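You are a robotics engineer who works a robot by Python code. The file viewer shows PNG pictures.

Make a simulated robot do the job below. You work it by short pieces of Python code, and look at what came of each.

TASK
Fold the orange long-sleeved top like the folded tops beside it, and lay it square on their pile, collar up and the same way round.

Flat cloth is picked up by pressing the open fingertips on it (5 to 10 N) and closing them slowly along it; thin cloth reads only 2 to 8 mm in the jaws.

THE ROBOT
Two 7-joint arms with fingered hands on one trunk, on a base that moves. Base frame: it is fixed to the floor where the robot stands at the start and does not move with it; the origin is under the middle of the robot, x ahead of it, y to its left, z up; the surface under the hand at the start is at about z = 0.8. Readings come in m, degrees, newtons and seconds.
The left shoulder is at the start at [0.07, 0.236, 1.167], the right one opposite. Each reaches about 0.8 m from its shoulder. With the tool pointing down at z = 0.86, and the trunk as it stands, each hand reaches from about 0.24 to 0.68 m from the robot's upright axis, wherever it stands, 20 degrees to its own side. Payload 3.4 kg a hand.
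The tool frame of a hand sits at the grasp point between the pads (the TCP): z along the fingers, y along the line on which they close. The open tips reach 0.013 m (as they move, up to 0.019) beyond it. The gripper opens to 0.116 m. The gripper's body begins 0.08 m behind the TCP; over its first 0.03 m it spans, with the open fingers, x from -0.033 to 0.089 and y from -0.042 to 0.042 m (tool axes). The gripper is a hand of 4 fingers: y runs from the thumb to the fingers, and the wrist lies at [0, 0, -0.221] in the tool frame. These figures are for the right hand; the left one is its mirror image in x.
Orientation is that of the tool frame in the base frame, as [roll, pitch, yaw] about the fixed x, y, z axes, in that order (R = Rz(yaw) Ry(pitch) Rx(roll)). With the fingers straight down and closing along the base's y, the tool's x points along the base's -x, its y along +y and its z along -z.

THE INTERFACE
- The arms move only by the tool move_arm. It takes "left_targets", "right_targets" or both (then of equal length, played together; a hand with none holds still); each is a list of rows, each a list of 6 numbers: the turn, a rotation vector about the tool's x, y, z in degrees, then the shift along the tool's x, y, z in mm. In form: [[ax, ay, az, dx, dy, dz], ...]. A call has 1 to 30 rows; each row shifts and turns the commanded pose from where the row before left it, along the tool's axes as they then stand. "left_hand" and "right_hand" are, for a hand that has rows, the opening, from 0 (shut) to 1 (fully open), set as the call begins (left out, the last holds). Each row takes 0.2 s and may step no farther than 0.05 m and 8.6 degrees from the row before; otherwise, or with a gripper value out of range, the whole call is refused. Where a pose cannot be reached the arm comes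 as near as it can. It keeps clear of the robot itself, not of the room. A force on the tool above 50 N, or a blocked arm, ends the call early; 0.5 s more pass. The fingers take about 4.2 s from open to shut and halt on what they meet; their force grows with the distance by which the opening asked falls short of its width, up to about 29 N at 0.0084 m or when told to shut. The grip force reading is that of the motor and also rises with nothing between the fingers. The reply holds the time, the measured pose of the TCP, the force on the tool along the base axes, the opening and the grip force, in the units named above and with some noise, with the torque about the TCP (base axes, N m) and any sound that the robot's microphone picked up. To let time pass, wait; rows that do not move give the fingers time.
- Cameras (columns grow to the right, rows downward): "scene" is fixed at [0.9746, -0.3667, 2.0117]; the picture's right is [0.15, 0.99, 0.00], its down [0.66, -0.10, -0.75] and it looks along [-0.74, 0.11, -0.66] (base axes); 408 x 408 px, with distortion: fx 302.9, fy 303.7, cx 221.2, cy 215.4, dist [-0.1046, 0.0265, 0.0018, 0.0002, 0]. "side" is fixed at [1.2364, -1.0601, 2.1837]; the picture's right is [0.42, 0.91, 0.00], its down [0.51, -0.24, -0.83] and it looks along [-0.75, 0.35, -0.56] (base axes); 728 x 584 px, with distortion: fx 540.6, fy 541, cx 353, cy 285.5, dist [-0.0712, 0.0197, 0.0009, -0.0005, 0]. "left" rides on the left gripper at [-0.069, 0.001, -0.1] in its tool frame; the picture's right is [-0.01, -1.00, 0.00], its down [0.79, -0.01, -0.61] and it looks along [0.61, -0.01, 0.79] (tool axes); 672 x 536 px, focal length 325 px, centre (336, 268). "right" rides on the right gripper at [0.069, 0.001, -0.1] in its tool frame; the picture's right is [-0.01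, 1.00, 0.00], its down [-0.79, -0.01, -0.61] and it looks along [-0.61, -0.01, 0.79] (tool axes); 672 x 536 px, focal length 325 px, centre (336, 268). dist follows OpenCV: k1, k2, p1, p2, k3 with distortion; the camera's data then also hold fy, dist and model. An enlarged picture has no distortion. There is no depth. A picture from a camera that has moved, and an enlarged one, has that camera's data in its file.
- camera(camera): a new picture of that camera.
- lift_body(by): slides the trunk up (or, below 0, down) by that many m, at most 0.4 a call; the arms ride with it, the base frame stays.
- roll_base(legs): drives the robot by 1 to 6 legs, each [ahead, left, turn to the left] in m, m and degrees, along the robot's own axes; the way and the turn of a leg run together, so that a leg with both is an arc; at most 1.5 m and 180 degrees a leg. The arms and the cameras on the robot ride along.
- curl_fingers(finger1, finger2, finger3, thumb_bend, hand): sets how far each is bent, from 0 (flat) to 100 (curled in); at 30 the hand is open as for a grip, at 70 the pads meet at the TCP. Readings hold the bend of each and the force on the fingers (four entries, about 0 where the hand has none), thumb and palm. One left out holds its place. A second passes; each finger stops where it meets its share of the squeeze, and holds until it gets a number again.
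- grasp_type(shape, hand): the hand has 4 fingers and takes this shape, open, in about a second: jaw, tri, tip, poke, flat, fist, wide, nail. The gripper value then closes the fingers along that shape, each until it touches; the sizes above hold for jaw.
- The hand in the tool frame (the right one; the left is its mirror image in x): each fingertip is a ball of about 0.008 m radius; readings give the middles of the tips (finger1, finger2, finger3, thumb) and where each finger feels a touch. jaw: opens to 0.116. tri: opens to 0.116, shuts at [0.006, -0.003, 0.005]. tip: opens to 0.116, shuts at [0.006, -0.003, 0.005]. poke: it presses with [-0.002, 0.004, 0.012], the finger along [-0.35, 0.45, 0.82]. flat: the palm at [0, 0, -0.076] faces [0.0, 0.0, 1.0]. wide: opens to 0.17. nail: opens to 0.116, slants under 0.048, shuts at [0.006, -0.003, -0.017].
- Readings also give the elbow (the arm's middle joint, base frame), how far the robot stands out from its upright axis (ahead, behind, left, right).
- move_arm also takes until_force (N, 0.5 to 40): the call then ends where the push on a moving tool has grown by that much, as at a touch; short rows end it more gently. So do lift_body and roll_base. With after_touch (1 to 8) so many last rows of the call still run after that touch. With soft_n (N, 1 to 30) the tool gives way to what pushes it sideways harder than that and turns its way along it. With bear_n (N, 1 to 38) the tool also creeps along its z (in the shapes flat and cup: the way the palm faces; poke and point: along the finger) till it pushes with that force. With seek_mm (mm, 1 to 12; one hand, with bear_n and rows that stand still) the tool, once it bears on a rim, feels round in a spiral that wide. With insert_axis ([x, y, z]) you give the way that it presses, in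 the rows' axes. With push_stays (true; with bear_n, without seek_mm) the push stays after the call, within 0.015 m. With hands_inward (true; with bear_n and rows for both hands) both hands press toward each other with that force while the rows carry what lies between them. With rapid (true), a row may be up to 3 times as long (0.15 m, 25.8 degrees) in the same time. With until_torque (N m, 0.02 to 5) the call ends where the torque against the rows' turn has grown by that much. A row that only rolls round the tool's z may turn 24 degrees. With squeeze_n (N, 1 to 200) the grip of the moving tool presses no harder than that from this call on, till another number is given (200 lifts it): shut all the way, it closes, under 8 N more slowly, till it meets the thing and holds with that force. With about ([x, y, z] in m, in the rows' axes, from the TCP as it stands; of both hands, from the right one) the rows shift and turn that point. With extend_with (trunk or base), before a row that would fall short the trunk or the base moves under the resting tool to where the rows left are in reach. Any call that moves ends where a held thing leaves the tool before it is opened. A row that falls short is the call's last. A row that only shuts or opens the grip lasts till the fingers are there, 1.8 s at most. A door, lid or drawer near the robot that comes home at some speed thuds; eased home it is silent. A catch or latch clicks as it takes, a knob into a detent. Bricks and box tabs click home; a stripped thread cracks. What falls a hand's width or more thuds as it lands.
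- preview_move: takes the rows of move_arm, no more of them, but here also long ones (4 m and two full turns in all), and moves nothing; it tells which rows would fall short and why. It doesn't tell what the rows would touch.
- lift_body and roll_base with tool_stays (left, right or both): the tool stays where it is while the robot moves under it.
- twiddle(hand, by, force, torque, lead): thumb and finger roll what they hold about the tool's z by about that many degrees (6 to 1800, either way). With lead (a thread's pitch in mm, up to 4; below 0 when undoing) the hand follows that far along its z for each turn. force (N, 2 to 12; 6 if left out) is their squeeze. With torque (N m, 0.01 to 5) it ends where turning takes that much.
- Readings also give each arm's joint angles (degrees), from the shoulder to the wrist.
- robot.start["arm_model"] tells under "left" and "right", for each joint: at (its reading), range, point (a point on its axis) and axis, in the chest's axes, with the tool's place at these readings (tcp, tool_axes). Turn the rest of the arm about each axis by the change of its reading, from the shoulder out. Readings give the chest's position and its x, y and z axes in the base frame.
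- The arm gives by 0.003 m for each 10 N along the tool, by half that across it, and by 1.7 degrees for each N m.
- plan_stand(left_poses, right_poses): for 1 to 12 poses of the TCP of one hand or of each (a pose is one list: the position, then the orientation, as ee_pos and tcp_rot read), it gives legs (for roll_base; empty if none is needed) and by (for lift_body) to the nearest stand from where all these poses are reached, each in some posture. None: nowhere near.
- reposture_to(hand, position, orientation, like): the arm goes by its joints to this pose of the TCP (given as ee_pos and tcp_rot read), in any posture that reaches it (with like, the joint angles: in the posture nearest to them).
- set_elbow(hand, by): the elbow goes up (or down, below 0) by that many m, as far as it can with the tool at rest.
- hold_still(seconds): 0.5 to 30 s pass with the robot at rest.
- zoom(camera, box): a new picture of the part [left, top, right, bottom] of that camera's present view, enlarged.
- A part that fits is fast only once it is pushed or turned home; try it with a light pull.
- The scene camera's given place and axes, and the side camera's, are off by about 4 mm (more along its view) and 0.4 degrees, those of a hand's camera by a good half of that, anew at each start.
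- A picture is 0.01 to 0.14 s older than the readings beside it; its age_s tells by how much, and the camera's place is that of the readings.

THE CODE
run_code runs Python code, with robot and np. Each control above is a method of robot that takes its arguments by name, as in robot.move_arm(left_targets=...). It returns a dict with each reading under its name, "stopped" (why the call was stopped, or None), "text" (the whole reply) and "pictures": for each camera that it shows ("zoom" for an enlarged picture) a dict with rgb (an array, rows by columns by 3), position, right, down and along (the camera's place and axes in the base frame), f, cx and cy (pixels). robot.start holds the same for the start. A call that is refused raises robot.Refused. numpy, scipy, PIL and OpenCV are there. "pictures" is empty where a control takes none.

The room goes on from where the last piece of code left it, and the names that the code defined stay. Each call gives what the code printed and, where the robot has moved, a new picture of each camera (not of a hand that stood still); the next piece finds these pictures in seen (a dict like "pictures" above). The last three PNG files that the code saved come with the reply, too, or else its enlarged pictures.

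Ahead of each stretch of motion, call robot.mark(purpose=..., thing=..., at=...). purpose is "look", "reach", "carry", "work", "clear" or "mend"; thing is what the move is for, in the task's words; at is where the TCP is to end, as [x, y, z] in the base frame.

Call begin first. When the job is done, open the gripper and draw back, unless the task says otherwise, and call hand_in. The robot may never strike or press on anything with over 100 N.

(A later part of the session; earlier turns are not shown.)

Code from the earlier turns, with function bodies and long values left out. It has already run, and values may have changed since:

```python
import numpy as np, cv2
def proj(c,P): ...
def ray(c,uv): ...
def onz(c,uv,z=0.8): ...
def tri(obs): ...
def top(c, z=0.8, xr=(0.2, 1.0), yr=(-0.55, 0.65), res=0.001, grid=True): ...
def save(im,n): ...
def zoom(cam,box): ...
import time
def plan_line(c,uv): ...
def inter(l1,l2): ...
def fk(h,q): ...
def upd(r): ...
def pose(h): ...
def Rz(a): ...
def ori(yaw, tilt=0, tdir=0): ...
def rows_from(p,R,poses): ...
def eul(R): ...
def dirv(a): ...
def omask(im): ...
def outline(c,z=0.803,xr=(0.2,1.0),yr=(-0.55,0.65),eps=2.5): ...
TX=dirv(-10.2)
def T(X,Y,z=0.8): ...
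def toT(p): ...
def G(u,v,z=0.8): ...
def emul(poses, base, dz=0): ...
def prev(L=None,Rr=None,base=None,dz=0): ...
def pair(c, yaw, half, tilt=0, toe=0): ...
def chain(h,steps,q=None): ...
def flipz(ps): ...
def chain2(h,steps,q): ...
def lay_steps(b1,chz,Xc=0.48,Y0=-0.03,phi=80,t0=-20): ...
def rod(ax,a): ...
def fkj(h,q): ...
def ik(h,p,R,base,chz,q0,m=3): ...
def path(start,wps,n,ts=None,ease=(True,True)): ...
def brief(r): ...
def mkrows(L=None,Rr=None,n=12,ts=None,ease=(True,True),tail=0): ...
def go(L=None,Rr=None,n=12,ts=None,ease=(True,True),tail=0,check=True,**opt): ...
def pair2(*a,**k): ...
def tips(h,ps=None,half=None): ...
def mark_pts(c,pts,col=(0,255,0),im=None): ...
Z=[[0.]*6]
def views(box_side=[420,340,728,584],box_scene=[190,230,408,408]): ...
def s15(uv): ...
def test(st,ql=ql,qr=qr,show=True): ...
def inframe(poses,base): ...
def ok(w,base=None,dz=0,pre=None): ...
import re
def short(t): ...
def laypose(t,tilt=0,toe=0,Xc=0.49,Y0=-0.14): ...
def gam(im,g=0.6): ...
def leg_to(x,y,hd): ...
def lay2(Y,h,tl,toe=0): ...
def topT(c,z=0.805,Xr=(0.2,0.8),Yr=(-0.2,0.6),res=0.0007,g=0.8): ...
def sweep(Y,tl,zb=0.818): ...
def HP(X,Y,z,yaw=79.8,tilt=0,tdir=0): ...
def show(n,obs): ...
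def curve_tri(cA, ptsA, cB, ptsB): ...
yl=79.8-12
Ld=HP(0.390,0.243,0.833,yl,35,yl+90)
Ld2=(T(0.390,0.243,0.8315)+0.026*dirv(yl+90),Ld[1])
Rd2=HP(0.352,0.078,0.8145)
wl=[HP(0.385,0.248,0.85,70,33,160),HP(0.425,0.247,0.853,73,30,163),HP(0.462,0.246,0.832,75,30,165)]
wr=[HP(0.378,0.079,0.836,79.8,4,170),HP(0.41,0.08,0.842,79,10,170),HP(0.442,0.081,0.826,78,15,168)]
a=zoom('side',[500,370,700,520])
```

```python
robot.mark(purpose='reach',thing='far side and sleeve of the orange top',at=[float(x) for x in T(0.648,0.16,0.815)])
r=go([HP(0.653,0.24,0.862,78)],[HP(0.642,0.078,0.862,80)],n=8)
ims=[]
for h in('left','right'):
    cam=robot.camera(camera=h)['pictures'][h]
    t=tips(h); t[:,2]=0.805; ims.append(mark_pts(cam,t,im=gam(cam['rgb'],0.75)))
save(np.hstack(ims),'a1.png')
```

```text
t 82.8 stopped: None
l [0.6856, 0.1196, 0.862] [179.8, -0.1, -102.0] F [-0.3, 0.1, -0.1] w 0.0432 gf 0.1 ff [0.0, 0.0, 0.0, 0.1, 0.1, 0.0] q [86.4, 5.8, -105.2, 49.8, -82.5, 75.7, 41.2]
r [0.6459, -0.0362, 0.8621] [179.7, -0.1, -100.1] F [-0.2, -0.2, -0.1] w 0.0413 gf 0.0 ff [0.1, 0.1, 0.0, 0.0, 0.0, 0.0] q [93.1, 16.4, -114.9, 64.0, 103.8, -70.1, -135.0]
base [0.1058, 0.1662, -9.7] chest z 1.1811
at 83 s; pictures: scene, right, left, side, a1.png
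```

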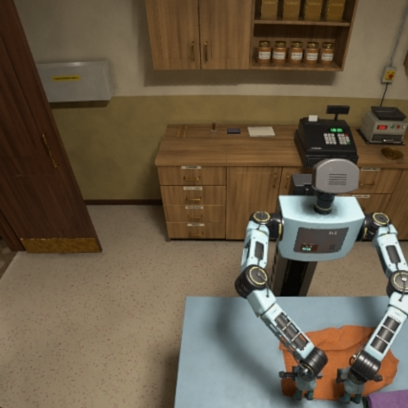

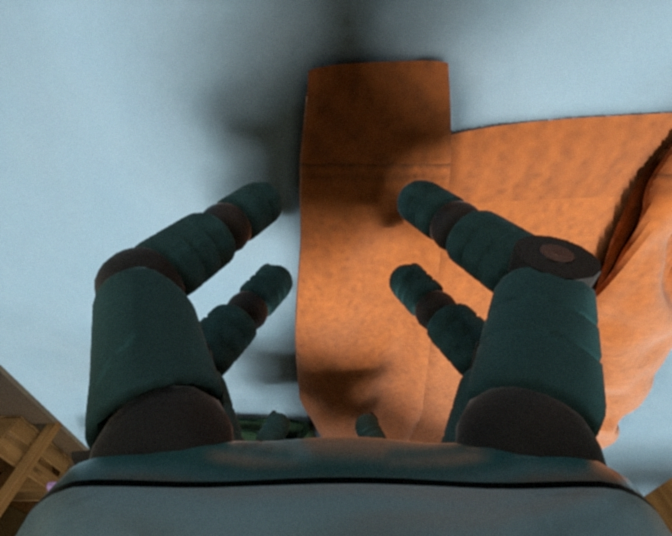

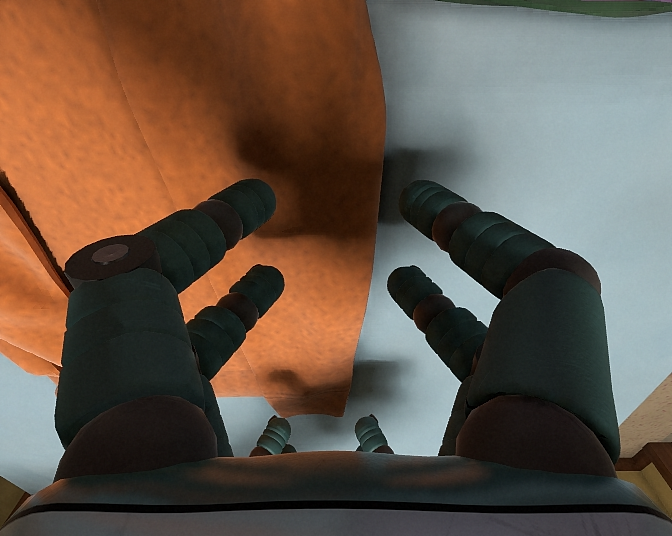

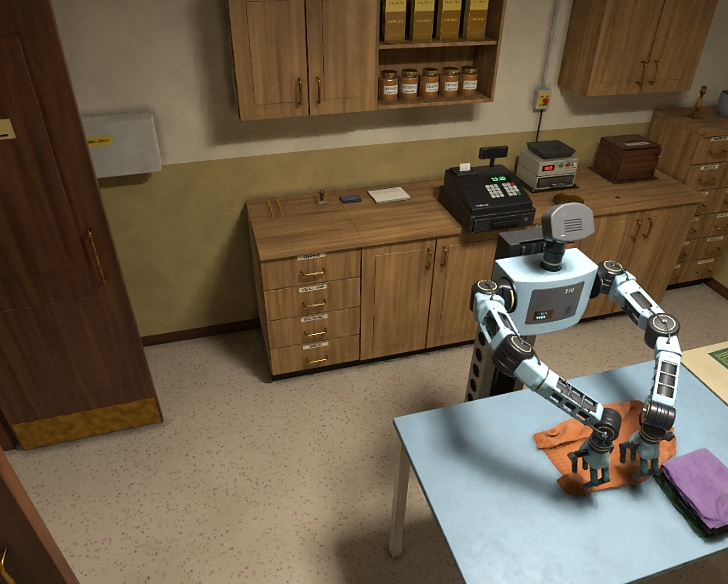

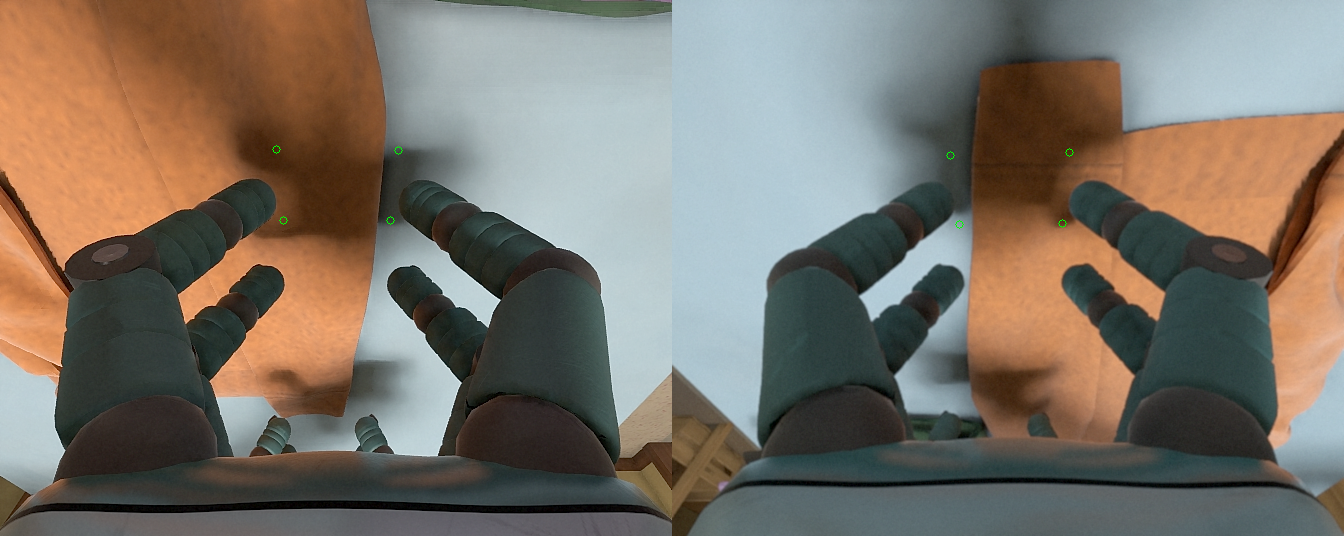

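```python
r=go([HP(0.654,0.243,0.8185,77.5)],[HP(0.642,0.078,0.8185,77.5)],n=5,left_hand=0.30,right_hand=0.30)
r=upd(robot.move_arm(left_targets=Z*3,right_targets=Z*3,bear_n=6)); brief(r)
def shift_rows(h,d,n):
    R=pose(h)[1]; v=R.T@np.asarray(d)*1000/n; v[2]=0
    return [[0,0,0,*map(float,v)] for _ in range(n)]
r=upd(robot.move_arm(left_targets=shift_rows('left',-0.014*TX,7)+Z,right_targets=shift_rows('right',-0.014*TX,7)+Z,bear_n=6,left_hand=0,right_hand=0)); brief(r)
a=zoom('side',[530,400,700,520]); save(gam(a['rgb'],0.75),'a1.png')
```

```text
t 85.3 stopped: None
l [0.6865, 0.1243, 0.8188] [-179.8, -0.1, -102.4] F [0.0, 0.0, 0.7] w 0.0347 gf 0.0 ff [0.1, 0.0, 0.0, 0.0, 0.0, 0.0] q [81.7, 4.2, -106.5, 45.5, -84.1, 71.6, 38.8]
r [0.6463, -0.0373, 0.8187] [-179.7, 0.0, -102.4] F [0.4, 0.2, 2.3] w 0.035 gf 0.1 ff [0.1, 0.1, 0.1, 0.0, 0.0, 0.0] q [87.7, 14.8, -115.4, 60.2, 101.1, -66.1, -133.5]
base [0.1058, 0.1662, -9.7] chest z 1.1811
t 86.6 stopped: None
l [0.6859, 0.1244, 0.8167] [-179.9, -0.1, -102.4] F [0.1, 0.1, 6.3] w 0.0347 gf 0.1 ff [0.0, 0.0, 0.0, 0.0, 0.0, 0.0] q [81.2, 3.6, -106.5, 44.3, -84.0, 71.7, 38.2]
r [0.6463, -0.0375, 0.8176] [-179.7, 0.0, -102.4] F [0.9, 0.6, 4.7] w 0.0356 gf 0.0 ff [0.0, 0.0, 0.0, 0.1, 0.0, 0.0] q [87.3, 14.6, -115.3, 59.5, 101.2, -66.2, -133.9]
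base [0.1058, 0.1662, -9.7] chest z 1.1812
t 88.8 stopped: None
l [0.6724, 0.1271, 0.8164] [-179.8, -0.1, -102.4] F [1.3, -1.0, 3.9] w 0.0 gf 29.4 ff [0.1, 0.0, 0.0, 0.1, 0.1, 0.0] q [82.3, 7.3, -107.2, 52.6, -85.1, 70.6, 42.8]
r [0.6331, -0.0347, 0.8185] [-179.6, 0.0, -102.4] F [2.3, 0.6, 6.3] w 0.0 gf 29.4 ff [0.1, 0.1, 0.1, 0.0, 0.0, 0.2] q [88.6, 17.1, -115.7, 65.7, 99.6, -65.3, -130.3]
base [0.1058, 0.1661, -9.7] chest z 1.1811
at 89 s; pictures: scene, right, left, side, a1.png
```

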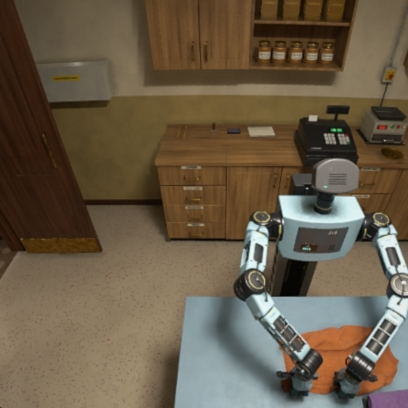

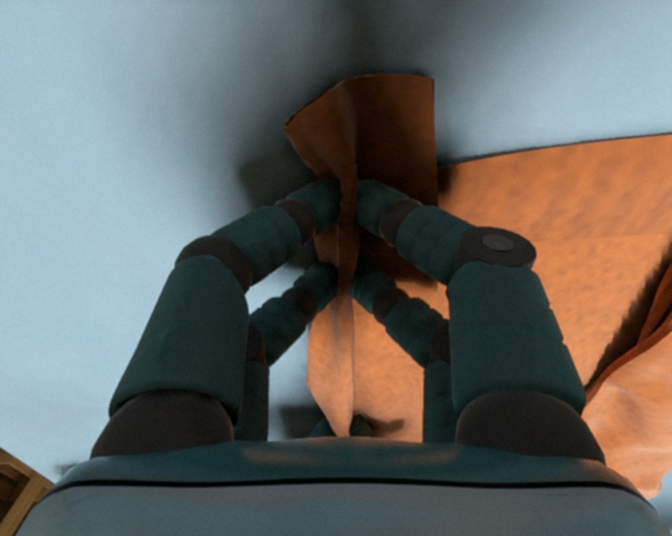

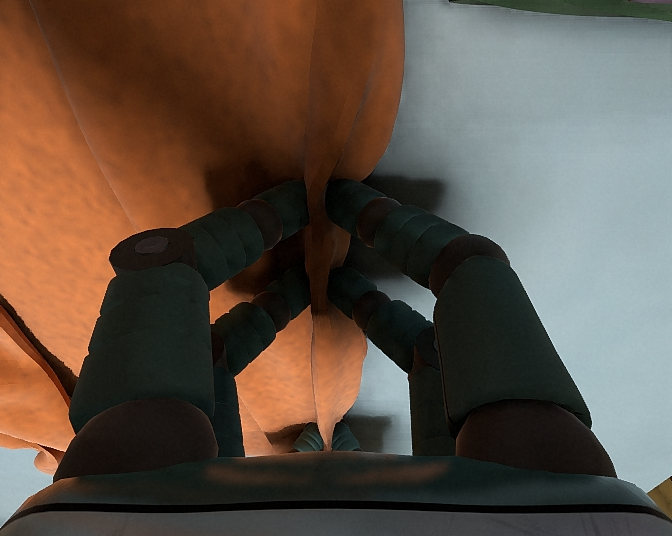

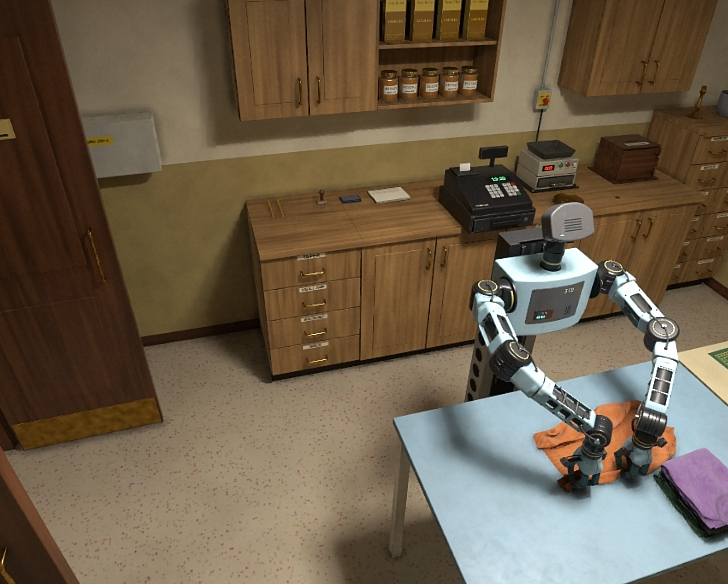

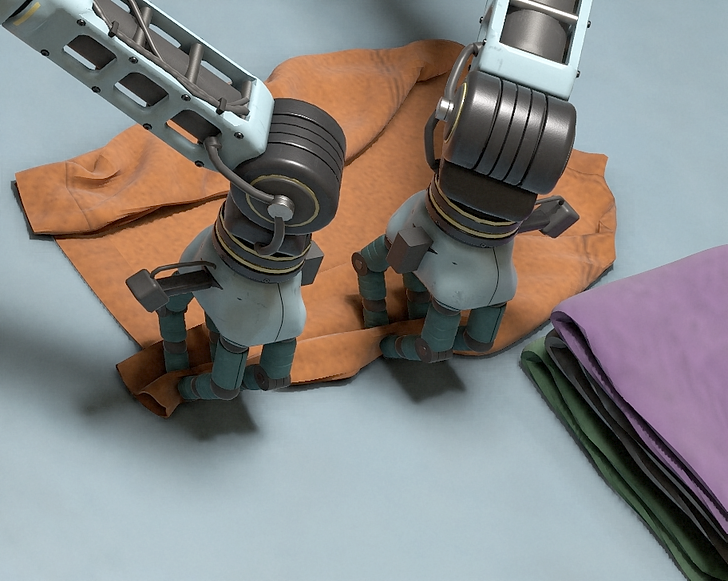

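```python
robot.mark(purpose='work',thing='far side and sleeve of the orange top: fold them in',at=[float(x) for x in T(0.56,0.16,0.828)])
r=go([HP(0.635,0.243,0.835,78),HP(0.608,0.242,0.858,80)],[HP(0.626,0.078,0.832,78),HP(0.611,0.078,0.848,80)],n=7,ts=[0,1,2.6])
a=zoom('side',[530,400,700,520]); save(gam(a['rgb'],0.7),'a1.png')
```

```text
t 90.7 stopped: None
l [0.6411, 0.1302, 0.8565] [179.9, 0.0, -100.0] F [0.1, 0.5, 0.0] w 0.0 gf 28.9 ff [0.0, 0.0, 0.1, 0.0, 0.0, 0.0] q [88.4, 14.6, -106.9, 70.1, -85.5, 73.1, 54.7]
r [0.6149, -0.0324, 0.8452] [179.9, 0.0, -100.1] F [0.2, 0.4, -0.6] w 0.0 gf 28.9 ff [0.0, 0.0, 0.0, 0.0, 0.0, 0.0] q [92.4, 21.4, -114.8, 75.0, 98.8, -67.6, -128.1]
base [0.1058, 0.1662, -9.7] chest z 1.1811
at 91 s; pictures: scene, right, left, side, a1.png
```

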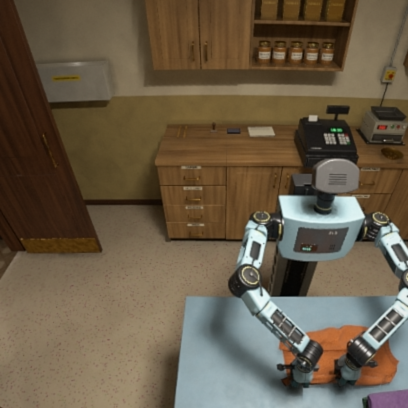

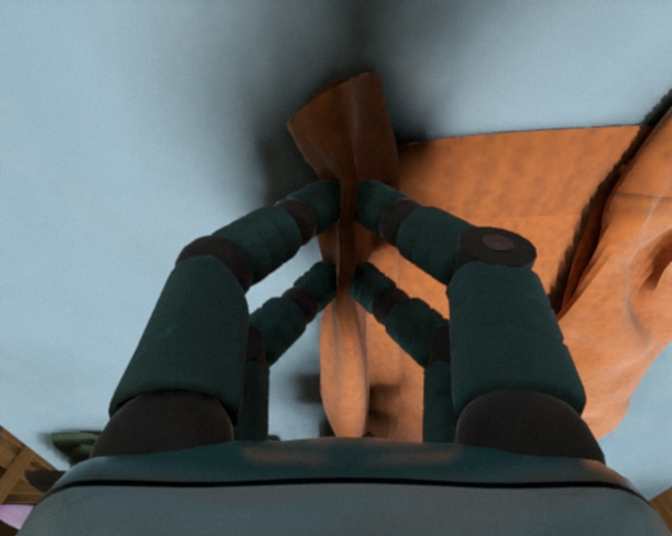

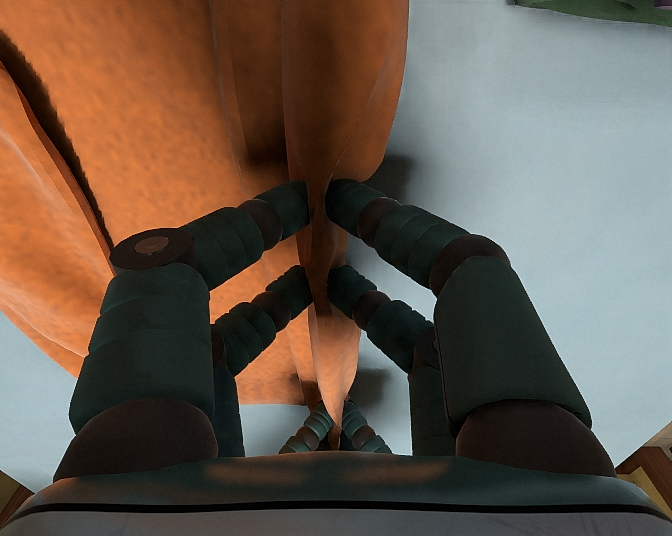

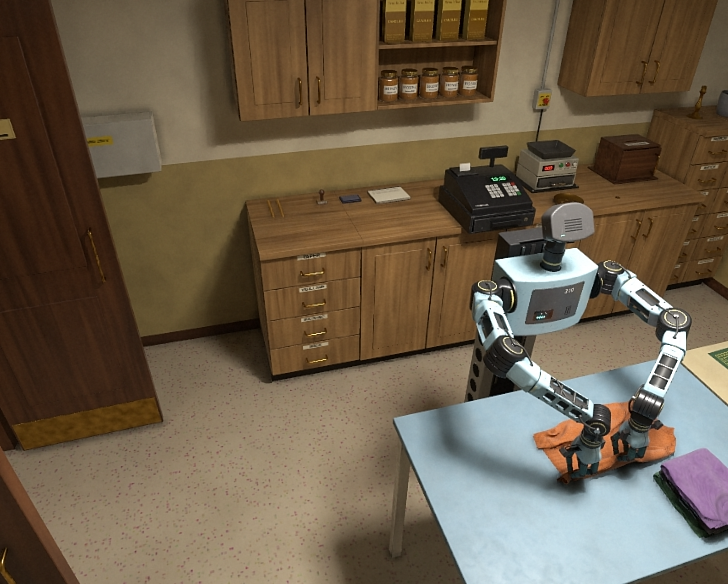

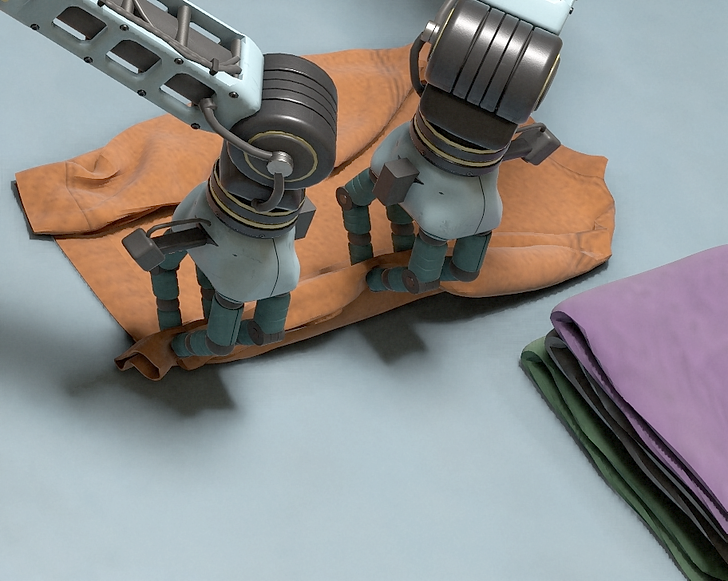

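```python
r=go([HP(0.575,0.241,0.852,83,8,-7),HP(0.548,0.24,0.83,85,15,-5)],[HP(0.595,0.078,0.843,83,8,-7),HP(0.581,0.078,0.828,85,15,-5)],n=7,ts=[0,1,2])
a=zoom('side',[530,400,700,520]); save(gam(a['rgb'],0.7),'a1.png'); save(topT(a,z=0.808,Xr=(0.3,0.75),Yr=(-0.05,0.6),res=0.0006),'a2.png')
```

```text
t 96.9 stopped: None
l [0.5819, 0.1388, 0.8297] [-165.2, -0.2, -95.0] F [1.0, 0.7, 0.6] w 0.0 gf 29.4 ff [0.0, 0.0, 0.0, 0.1, 0.0, 0.0] q [91.3, 21.9, -115.5, 100.1, -109.9, 64.2, 90.3]
r [0.5848, -0.0261, 0.8281] [-165.0, -0.1, -94.9] F [0.3, 0.7, 0.9] w 0.0 gf 29.3 ff [0.0, 0.0, 0.0, 0.0, 0.0, 0.0] q [97.6, 28.2, -123.8, 99.2, 75.4, -53.7, -106.9]
base [0.1058, 0.1662, -9.7] chest z 1.1802
at 97 s; pictures: scene, right, left, side, a1.png, a2.png
```

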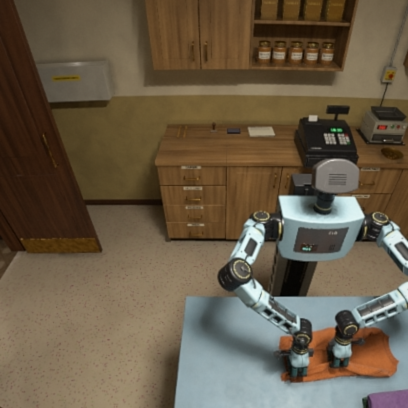

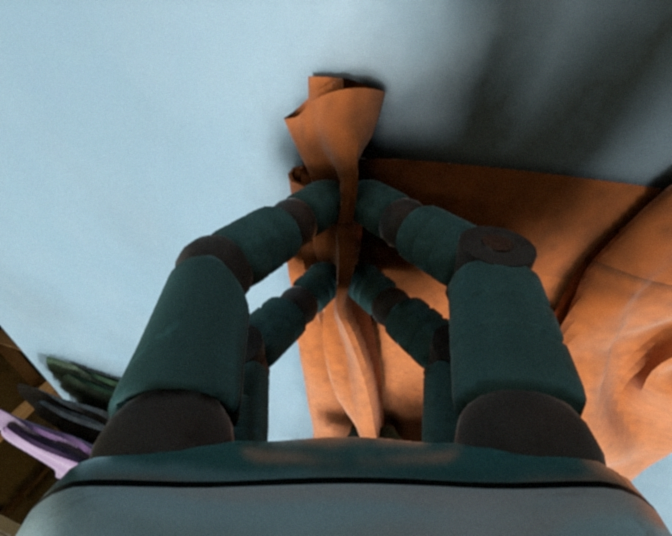

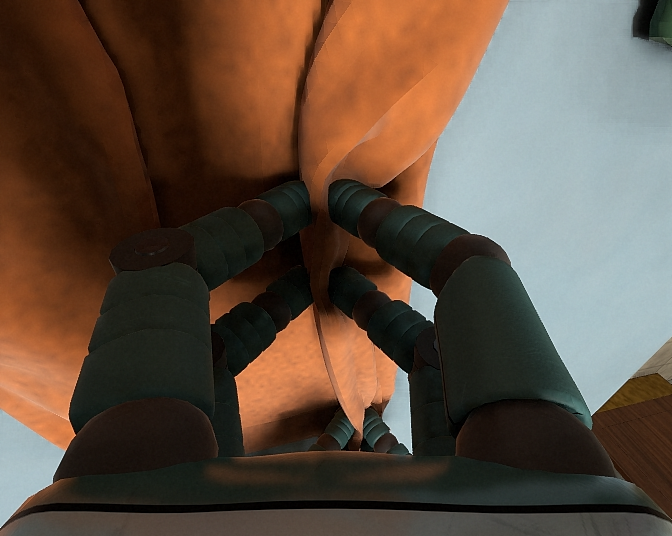

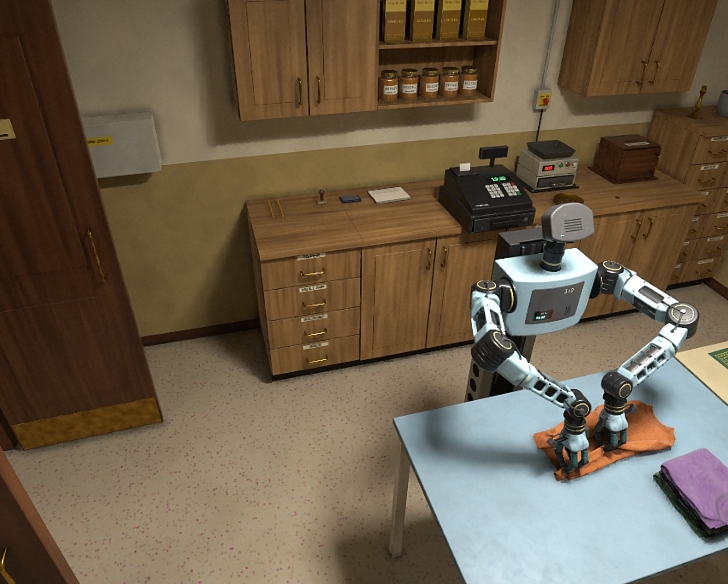

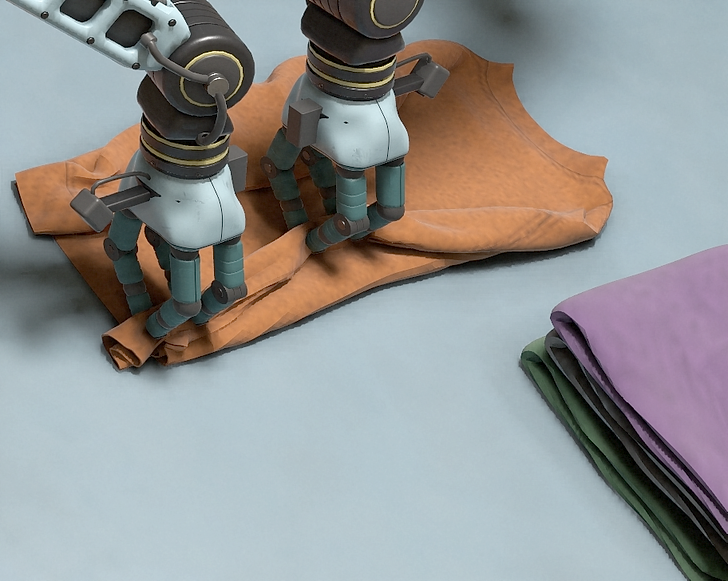

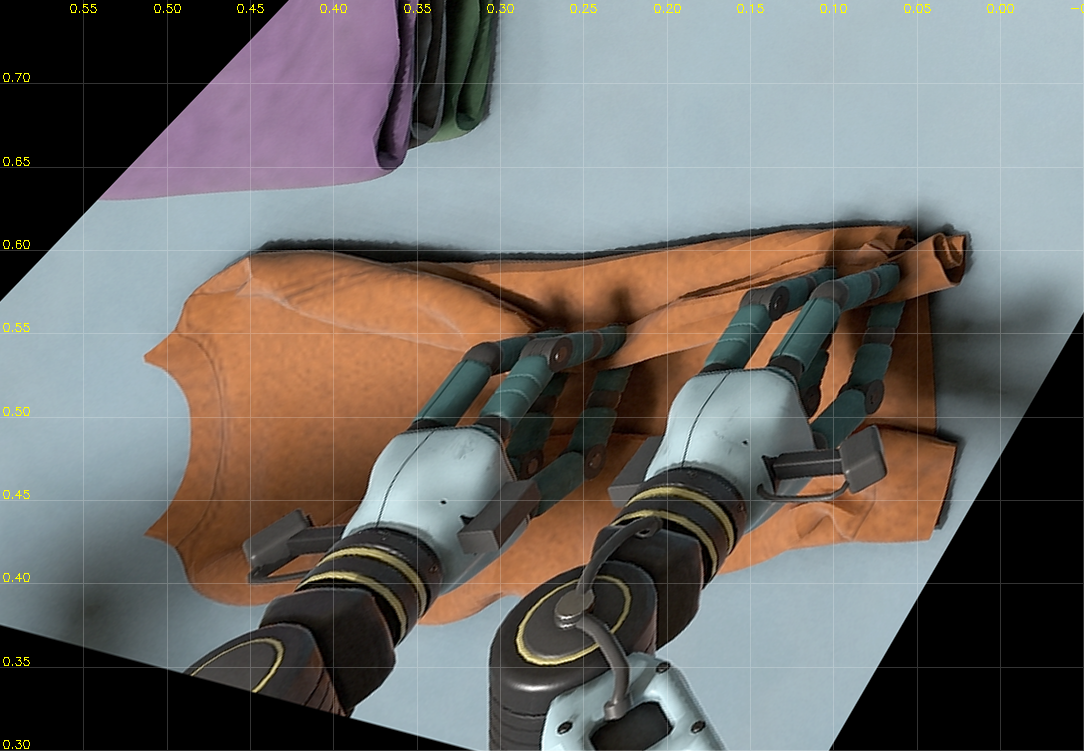

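```python
print([toT(pose(h)[0]).round(3) for h in('left','right')])
r=go([HP(0.542,0.24,0.83,85,15,-5)],[HP(0.563,0.079,0.828,85,15,-5)],n=4)
robot.mark(purpose='clear',thing='far side of the orange top',at=[float(x) for x in T(0.5,0.16,0.84)])
r=go([HP(0.528,0.239,0.829,84,5,-5)],[HP(0.549,0.079,0.828,84,5,-5)],n=6,left_hand=0.28,right_hand=0.28)
a=zoom('side',[530,400,700,520]); save(gam(a['rgb'],0.7),'a1.png')
```

```text
[array([0.548, 0.24 ]), array([0.58 , 0.078])]
t 101.6 stopped: None
l [0.5762, 0.1403, 0.8302] [-164.8, 0.3, -95.1] F [0.9, 1.0, 0.0] w 0.0 gf 28.7 ff [0.0, 0.0, 0.0, 0.0, 0.0, 0.1] q [93.0, 21.4, -117.2, 101.8, -109.9, 63.8, 92.4]
r [0.569, -0.022, 0.8274] [-165.0, -0.1, -94.9] F [0.8, 0.6, 0.5] w 0.0 gf 29.2 ff [0.0, 0.1, 0.0, 0.0, 0.1, 0.0] q [98.2, 29.1, -124.3, 103.2, 73.1, -54.3, -103.3]
base [0.1058, 0.1662, -9.7] chest z 1.1794
t 103.4 stopped: None
l [0.5616, 0.1415, 0.8292] [-174.7, 0.1, -96.0] F [0.6, 0.4, -0.3] w 0.0333 gf 0.1 ff [0.0, 0.0, 0.0, 0.0, 0.0, 0.0] q [91.2, 21.9, -114.1, 97.2, -97.8, 65.5, 81.4]
r [0.5538, -0.0193, 0.8279] [-175.1, 0.2, -96.0] F [0.9, 0.5, -0.4] w 0.0218 gf 1.5 ff [0.0, 0.1, 0.0, 0.1, 0.0, 0.0] q [96.6, 28.2, -121.2, 97.9, 87.1, -59.2, -113.6]
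base [0.1058, 0.1662, -9.7] chest z 1.1794
at 103 s; pictures: scene, right, left, side, a1.png
```

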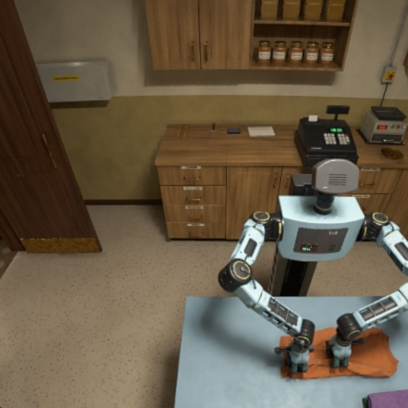

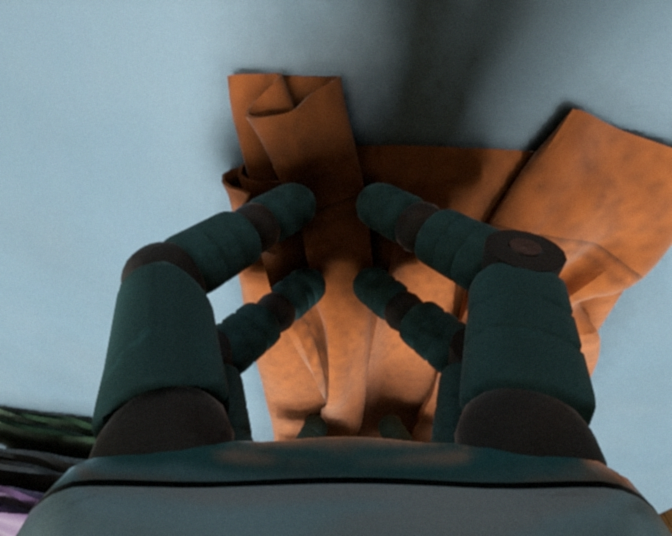

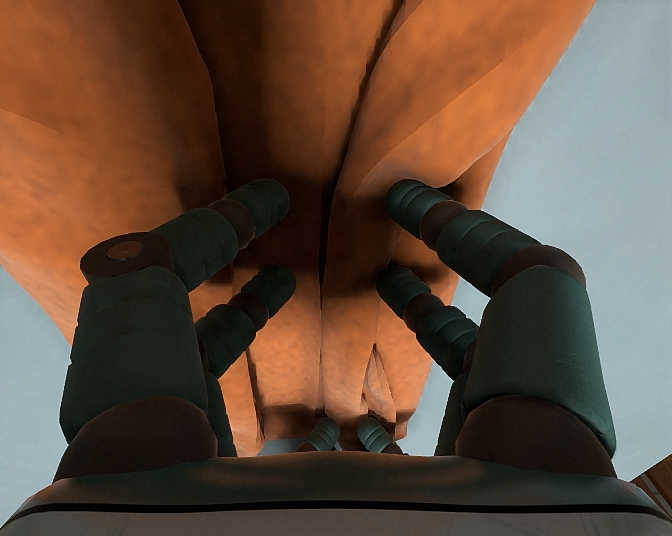

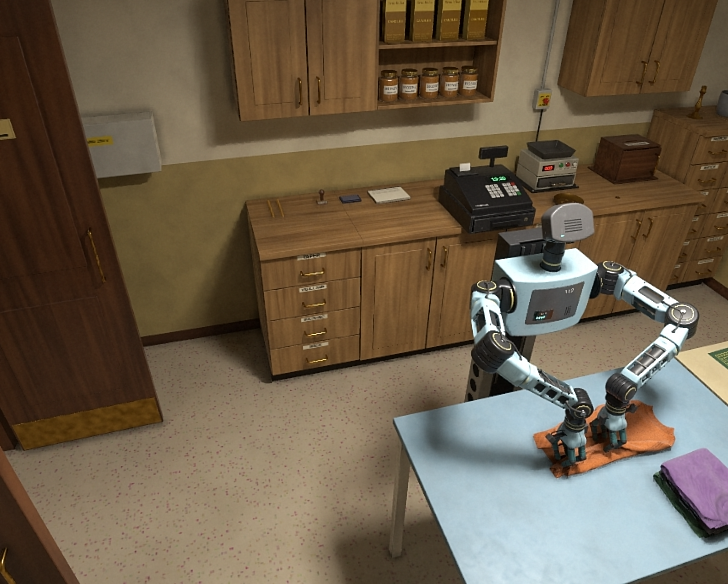

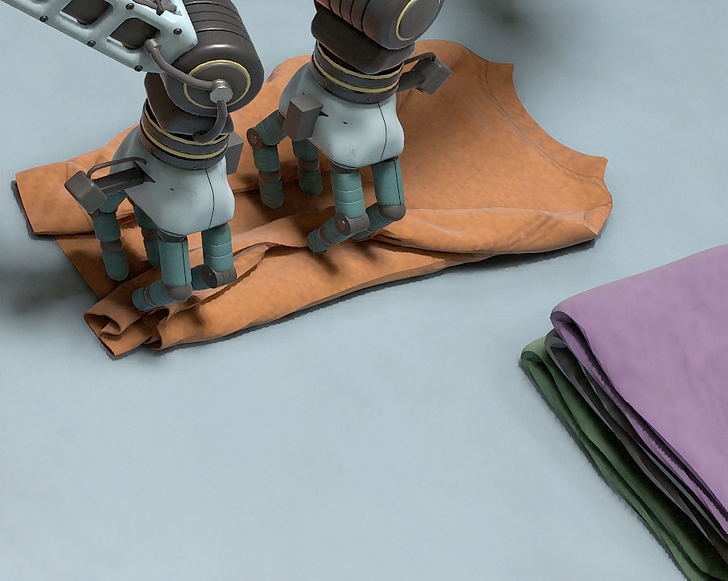

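```python
robot.mark(purpose='work',thing='far side of the orange top: brush its edge flat',at=[float(x) for x in T(0.47,0.16,0.835)])
def sw(X,Y,tl,zb,yaw=83): return HP(X,Y,zb+0.005+0.024*np.sin(np.radians(tl)),yaw,tl,yaw+90)
r=go([sw(0.505,0.239,7,0.8195),sw(0.468,0.238,15,0.8205),sw(0.455,0.245,12,0.86)],[sw(0.526,0.079,7,0.8195),sw(0.488,0.078,15,0.8205),sw(0.475,0.085,12,0.86)],n=13,ts=[0,1,2.3,3.2])
a=zoom('side',[520,385,700,505]); save(gam(a['rgb'],0.7),'a1.png'); save(topT(a,z=0.81,Xr=(0.3,0.75),Yr=(-0.05,0.6),res=0.0006),'a2.png')
```

```text
t 106.6 stopped: None
l [0.4919, 0.1612, 0.8693] [167.8, -0.3, -96.7] F [0.1, -0.3, 0.0] w 0.033 gf 0.1 ff [0.0, 0.1, 0.1, 0.0, 0.1, 0.0] q [91.6, 27.3, -108.3, 102.6, -80.3, 75.1, 74.9]
r [0.4823, 0.0001, 0.8703] [168.0, 0.1, -97.0] F [0.1, -0.1, -0.8] w 0.033 gf 0.1 ff [0.0, 0.0, 0.1, 0.1, 0.0, 0.0] q [99.0, 29.7, -116.9, 102.0, 104.9, -71.5, -117.0]
base [0.1058, 0.1662, -9.7] chest z 1.1811
at 107 s; pictures: scene, right, left, side, a1.png, a2.png
```

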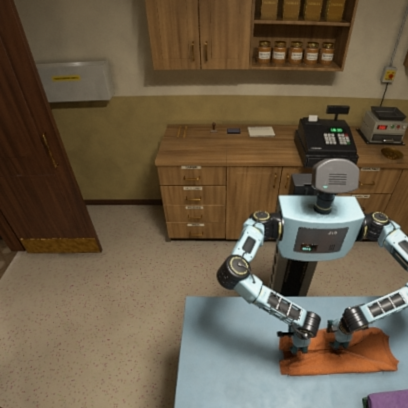

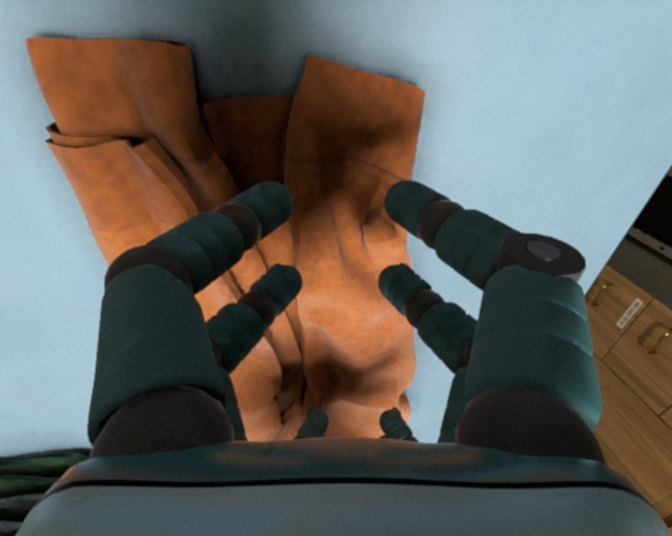

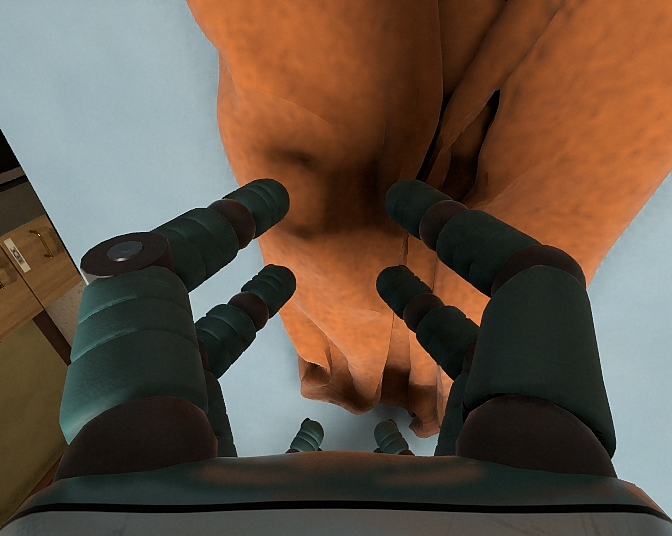

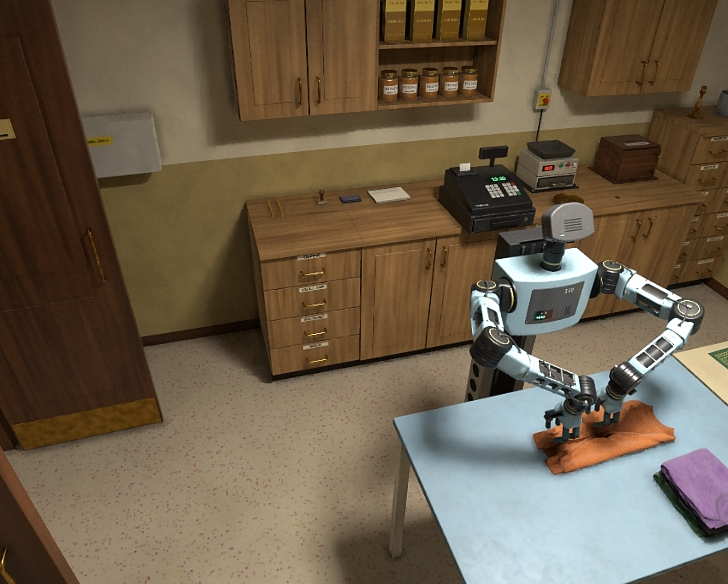

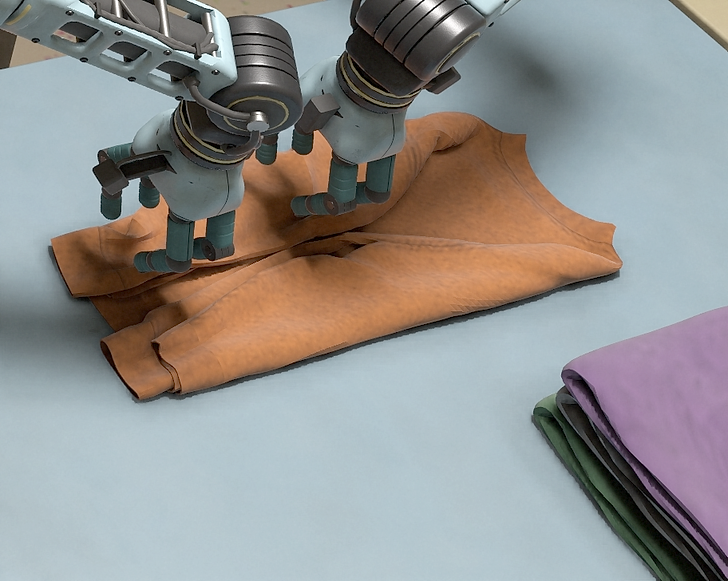

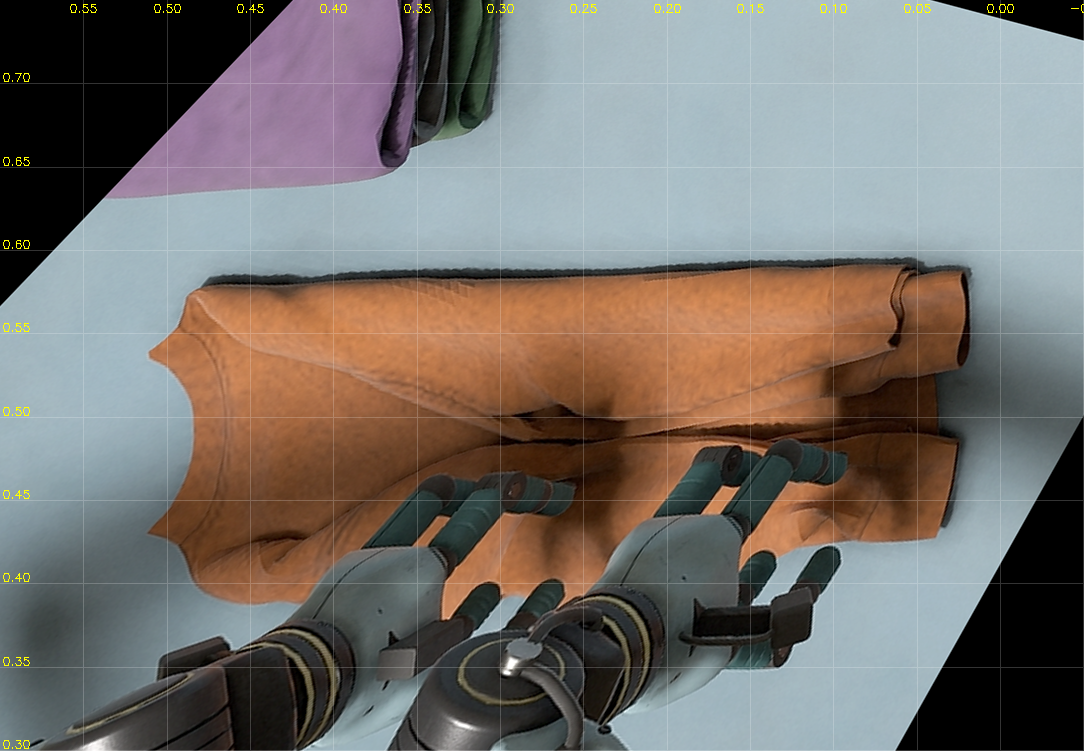

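```python
def fp(Y,z,tilt=0,half=0.068,Xc=0.484,yaw=-100.2,toe=0): return pair(T(Xc,Y,z),yaw,half,tilt,toe)
t0=time.time(); good=[]
for X4 in (0.10,0.14,0.18):
  for Y4 in (0.33,0.39,0.45):
    for h4 in (-25,-40,-55):
        w=[(HP(0.55,0.38,0.9,30),HP(0.42,0.3,0.9,30)),fp(0.455,0.88),fp(0.455,0.816),fp(0.36,0.92),fp(0.2,0.92,Xc=0.495),fp(0.075,0.835,Xc=0.505),fp(0.01,0.84,16,Xc=0.505),fp(0.08,0.82,0,Xc=0.505)]
        s=short(ok(w,(*T(X4,Y4)[:2],h4),0)); print((X4,Y4,h4),re.sub(r'the arm (would|is) ','',s)[:210])
print(time.time()-t0)
```

```text
(0.1, 0.33, -25) left : row 6, 7, 8 (row 6: meet the robot's body; short by 0.021 m and 0.0 degrees | right : row 2, 3 (row 2: meet the robot's body; short by 0.009 m and 2.0 degrees
(0.1, 0.33, -40) right : row 2, 3, 4 (row 2: joint 2 at its end (1 is at the shoulder); short by 0.083 m and 21.0 degrees
(0.1, 0.33, -55) right : row 1, 2, 3, 4, 5 (row 1: meet the robot's body; short by 0.024 m and 1.0 degrees
(0.1, 0.39, -25) left : row 6, 7, 8 (row 6: joint 2 at its end (1 is at the shoulder); short by 0.082 m and 0.0 degrees
(0.1, 0.39, -40) left : row 7 (row 7: meet the robot's body; short by 0.053 m and 13.0 degrees | right : row 2, 3 (row 2: meet the robot's body; short by 0.038 m and 10.0 degrees
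(0.1, 0.39, -55) right : row 2, 3, 4 (row 2: meet the robot's body; short by 0.124 m and 32.0 degrees
(0.1, 0.45, -25) left : row 6, 7, 8 (row 6: joint 2 at its end (1 is at the shoulder); short by 0.148 m and 0.0 degrees
(0.1, 0.45, -40) left : row 6, 7, 8 (row 6: joint 2 at its end (1 is at the shoulder); short by 0.062 m and 0.0 degrees
(0.1, 0.45, -55) right : row 2, 3, 4 (row 2: meet the robot's body; short by 0.061 m and 16.0 degrees
(0.14, 0.33, -25) left : row 7, 8 (row 7: meet the robot's body; short by 0.06 m and 14.0 degrees | right : row 2, 3 (row 2: meet the robot's body; short by 0.017 m and 4.0 degrees
(0.14, 0.33, -40) right : row 2, 3, 4 (row 2: joint 2 at its end (1 is at the shoulder); short by 0.073 m and 19.0 degrees
(0.14, 0.33, -55) left : row 1, 2, 3, 4 (row 1: joint 4 at its end (1 is at the shoulder); short by 0.06 m and 3.0 degrees | right : row 2, 3, 4, 5 (row 2: joint 2 at its end (1 is at the shoulder); short by 0.146 m and 37.0 deg
(0.14, 0.39, -25) left : row 6, 7, 8 (row 6: joint 2 at its end (1 is at the shoulder); short by 0.064 m and 0.0 degrees
(0.14, 0.39, -40) right : row 2, 3 (row 2: meet the robot's body; short by 0.027 m and 7.0 degrees
(0.14, 0.39, -55) left : row 2, 3 (row 2: joint 4 at its end (1 is at the shoulder); short by 0.058 m and 29.0 degrees | right : row 2, 3, 4 (row 2: meet the robot's body; short by 0.102 m and 26.0 degrees
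(0.14, 0.45, -25) left : row 6, 7, 8 (row 6: joint 2 at its end (1 is at the shoulder); short by 0.128 m and 0.0 degrees
(0.14, 0.45, -40) left : row 6, 7, 8 (row 6: meet the robot's body; short by 0.042 m and 0.0 degrees
(0.14, 0.45, -55) right : row 2, 3, 4 (row 2: meet the robot's body; short by 0.04 m and 10.0 degrees
(0.18, 0.33, -25) right : row 2, 3, 4 (row 2: meet the robot's body; short by 0.02 m and 5.0 degrees
(0.18, 0.33, -40) left : row 2, 3 (row 2: joint 4 at its end (1 is at the shoulder); short by 0.073 m and 37.0 degrees | right : row 2, 3, 4, 5, 6 (row 2: meet the robot's body; short by 0.068 m and 17.0 degrees
(0.18, 0.33, -55) left : row 1, 2, 3, 4, 5 (row 1: joint 4 at its end (1 is at the shoulder); short by 0.092 m and 5.0 degrees | right : row 2, 3, 4, 5 (row 2: meet the robot's body; short by 0.129 m and 33.0 degrees
(0.18, 0.39, -25) left : row 6, 7, 8 (row 6: joint 2 at its end (1 is at the shoulder); short by 0.051 m and 0.0 degrees
(0.18, 0.39, -40) right : row 2, 3 (row 2: meet the robot's body; short by 0.007 m and 2.0 degrees
(0.18, 0.39, -55) left : row 1, 2, 3, 4 (row 1: joint 4 at its end (1 is at the shoulder); short by 0.036 m and 2.0 degrees | right : row 2, 3, 4, 5 (row 2: meet the robot's body; short by 0.069 m and 18.0 degrees
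(0.18, 0.45, -25) left : row 6, 7, 8 (row 6: joint 2 at its end (1 is at the shoulder); short by 0.116 m and 0.0 degrees
(0.18, 0.45, -40) left : row 6, 7, 8 (row 6: joint 2 at its end (1 is at the shoulder); short by 0.027 m and 0.0 degrees
(0.18, 0.45, -55) left : row 2, 3 (row 2: joint 4 at its end (1 is at the shoulder); short by 0.051 m and 26.0 degrees | right : row 2, 3 (row 2: meet the robot's body; short by 0.008 m and 2.0 degrees
16.24220323562622
at 107 s; pictures: scene, side
```

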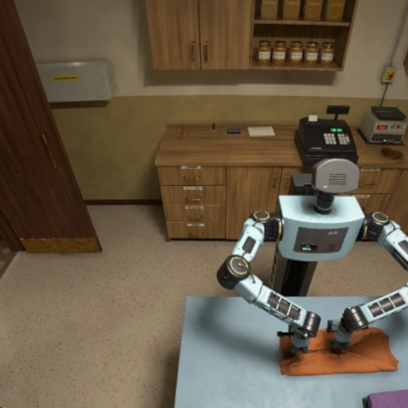

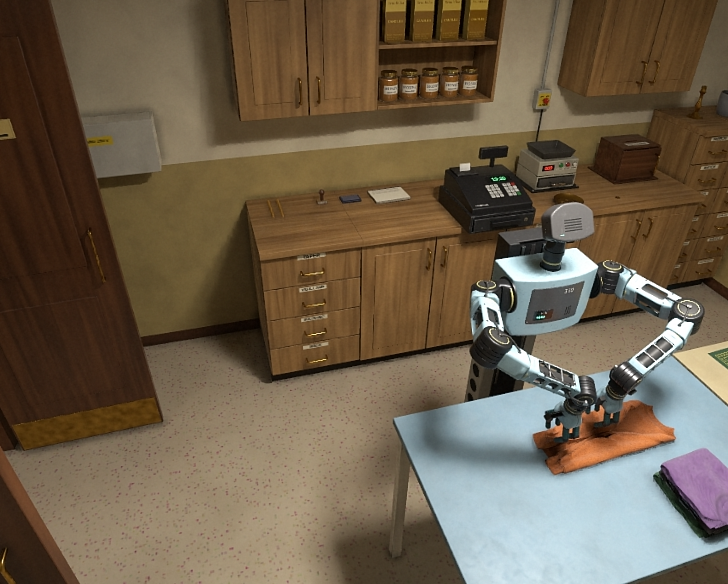

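```python
for dz in (0,):
 for X4 in (0.15,0.175):
  for Y4 in (0.37,0.39,0.41):
    for h4 in (-31,-35,-39):
        w=[(HP(0.55,0.38,0.9,30),HP(0.42,0.3,0.9,30)),fp(0.455,0.87),fp(0.455,0.816),fp(0.36,0.92),fp(0.2,0.92,Xc=0.495),fp(0.075,0.835,Xc=0.505),fp(0.015,0.84,18,Xc=0.505),fp(0.08,0.82,0,Xc=0.505)]
        s=short(ok(w,(*T(X4,Y4)[:2],h4),dz)); print(dz,(X4,Y4,h4),re.sub(r'the arm (would|is) |\(1 is at the shoulder\)','',s)[:190])
```

```text
0 (0.15, 0.37, -31) left : row 6, 8 (row 6: meet the robot's body; short by 0.005 m and 0.0 degrees
0 (0.15, 0.37, -35) right : row 2, 3 (row 2: meet the robot's body; short by 0.011 m and 3.0 degrees
0 (0.15, 0.37, -39) right : row 2, 3 (row 2: meet the robot's body; short by 0.028 m and 7.0 degrees
0 (0.15, 0.39, -31) left : row 6, 7, 8 (row 6: joint 2 at its end ; short by 0.025 m and 0.0 degrees
0 (0.15, 0.39, -35) left : row 8 (row 8: meet the robot's body; short by 0.006 m and 2.0 degrees
0 (0.15, 0.39, -39) right : row 2, 3 (row 2: meet the robot's body; short by 0.02 m and 5.0 degrees
0 (0.15, 0.41, -31) left : row 6, 7, 8 (row 6: joint 2 at its end ; short by 0.045 m and 0.0 degrees
0 (0.15, 0.41, -35) left : row 6, 7, 8 (row 6: meet the robot's body; short by 0.023 m and 0.0 degrees
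0 (0.15, 0.41, -39) OK
0 (0.175, 0.37, -31) OK
0 (0.175, 0.37, -35) right : row 2, 3 (row 2: meet the robot's body; short by 0.021 m and 5.0 degrees
0 (0.175, 0.37, -39) right : row 2, 3, 4 (row 2: meet the robot's body; short by 0.041 m and 10.0 degrees
0 (0.175, 0.39, -31) left : row 6, 7, 8 (row 6: joint 2 at its end ; short by 0.017 m and 0.0 degrees
0 (0.175, 0.39, -35) OK
0 (0.175, 0.39, -39) right : row 2, 3 (row 2: meet the robot's body; short by 0.02 m and 5.0 degrees
0 (0.175, 0.41, -31) left : row 6, 7, 8 (row 6: joint 2 at its end ; short by 0.038 m and 0.0 degrees
0 (0.175, 0.41, -35) left : row 6, 7, 8 (row 6: joint 2 at its end ; short by 0.014 m and 0.0 degrees
0 (0.175, 0.41, -39) OK
at 107 s; pictures: scene, side
```

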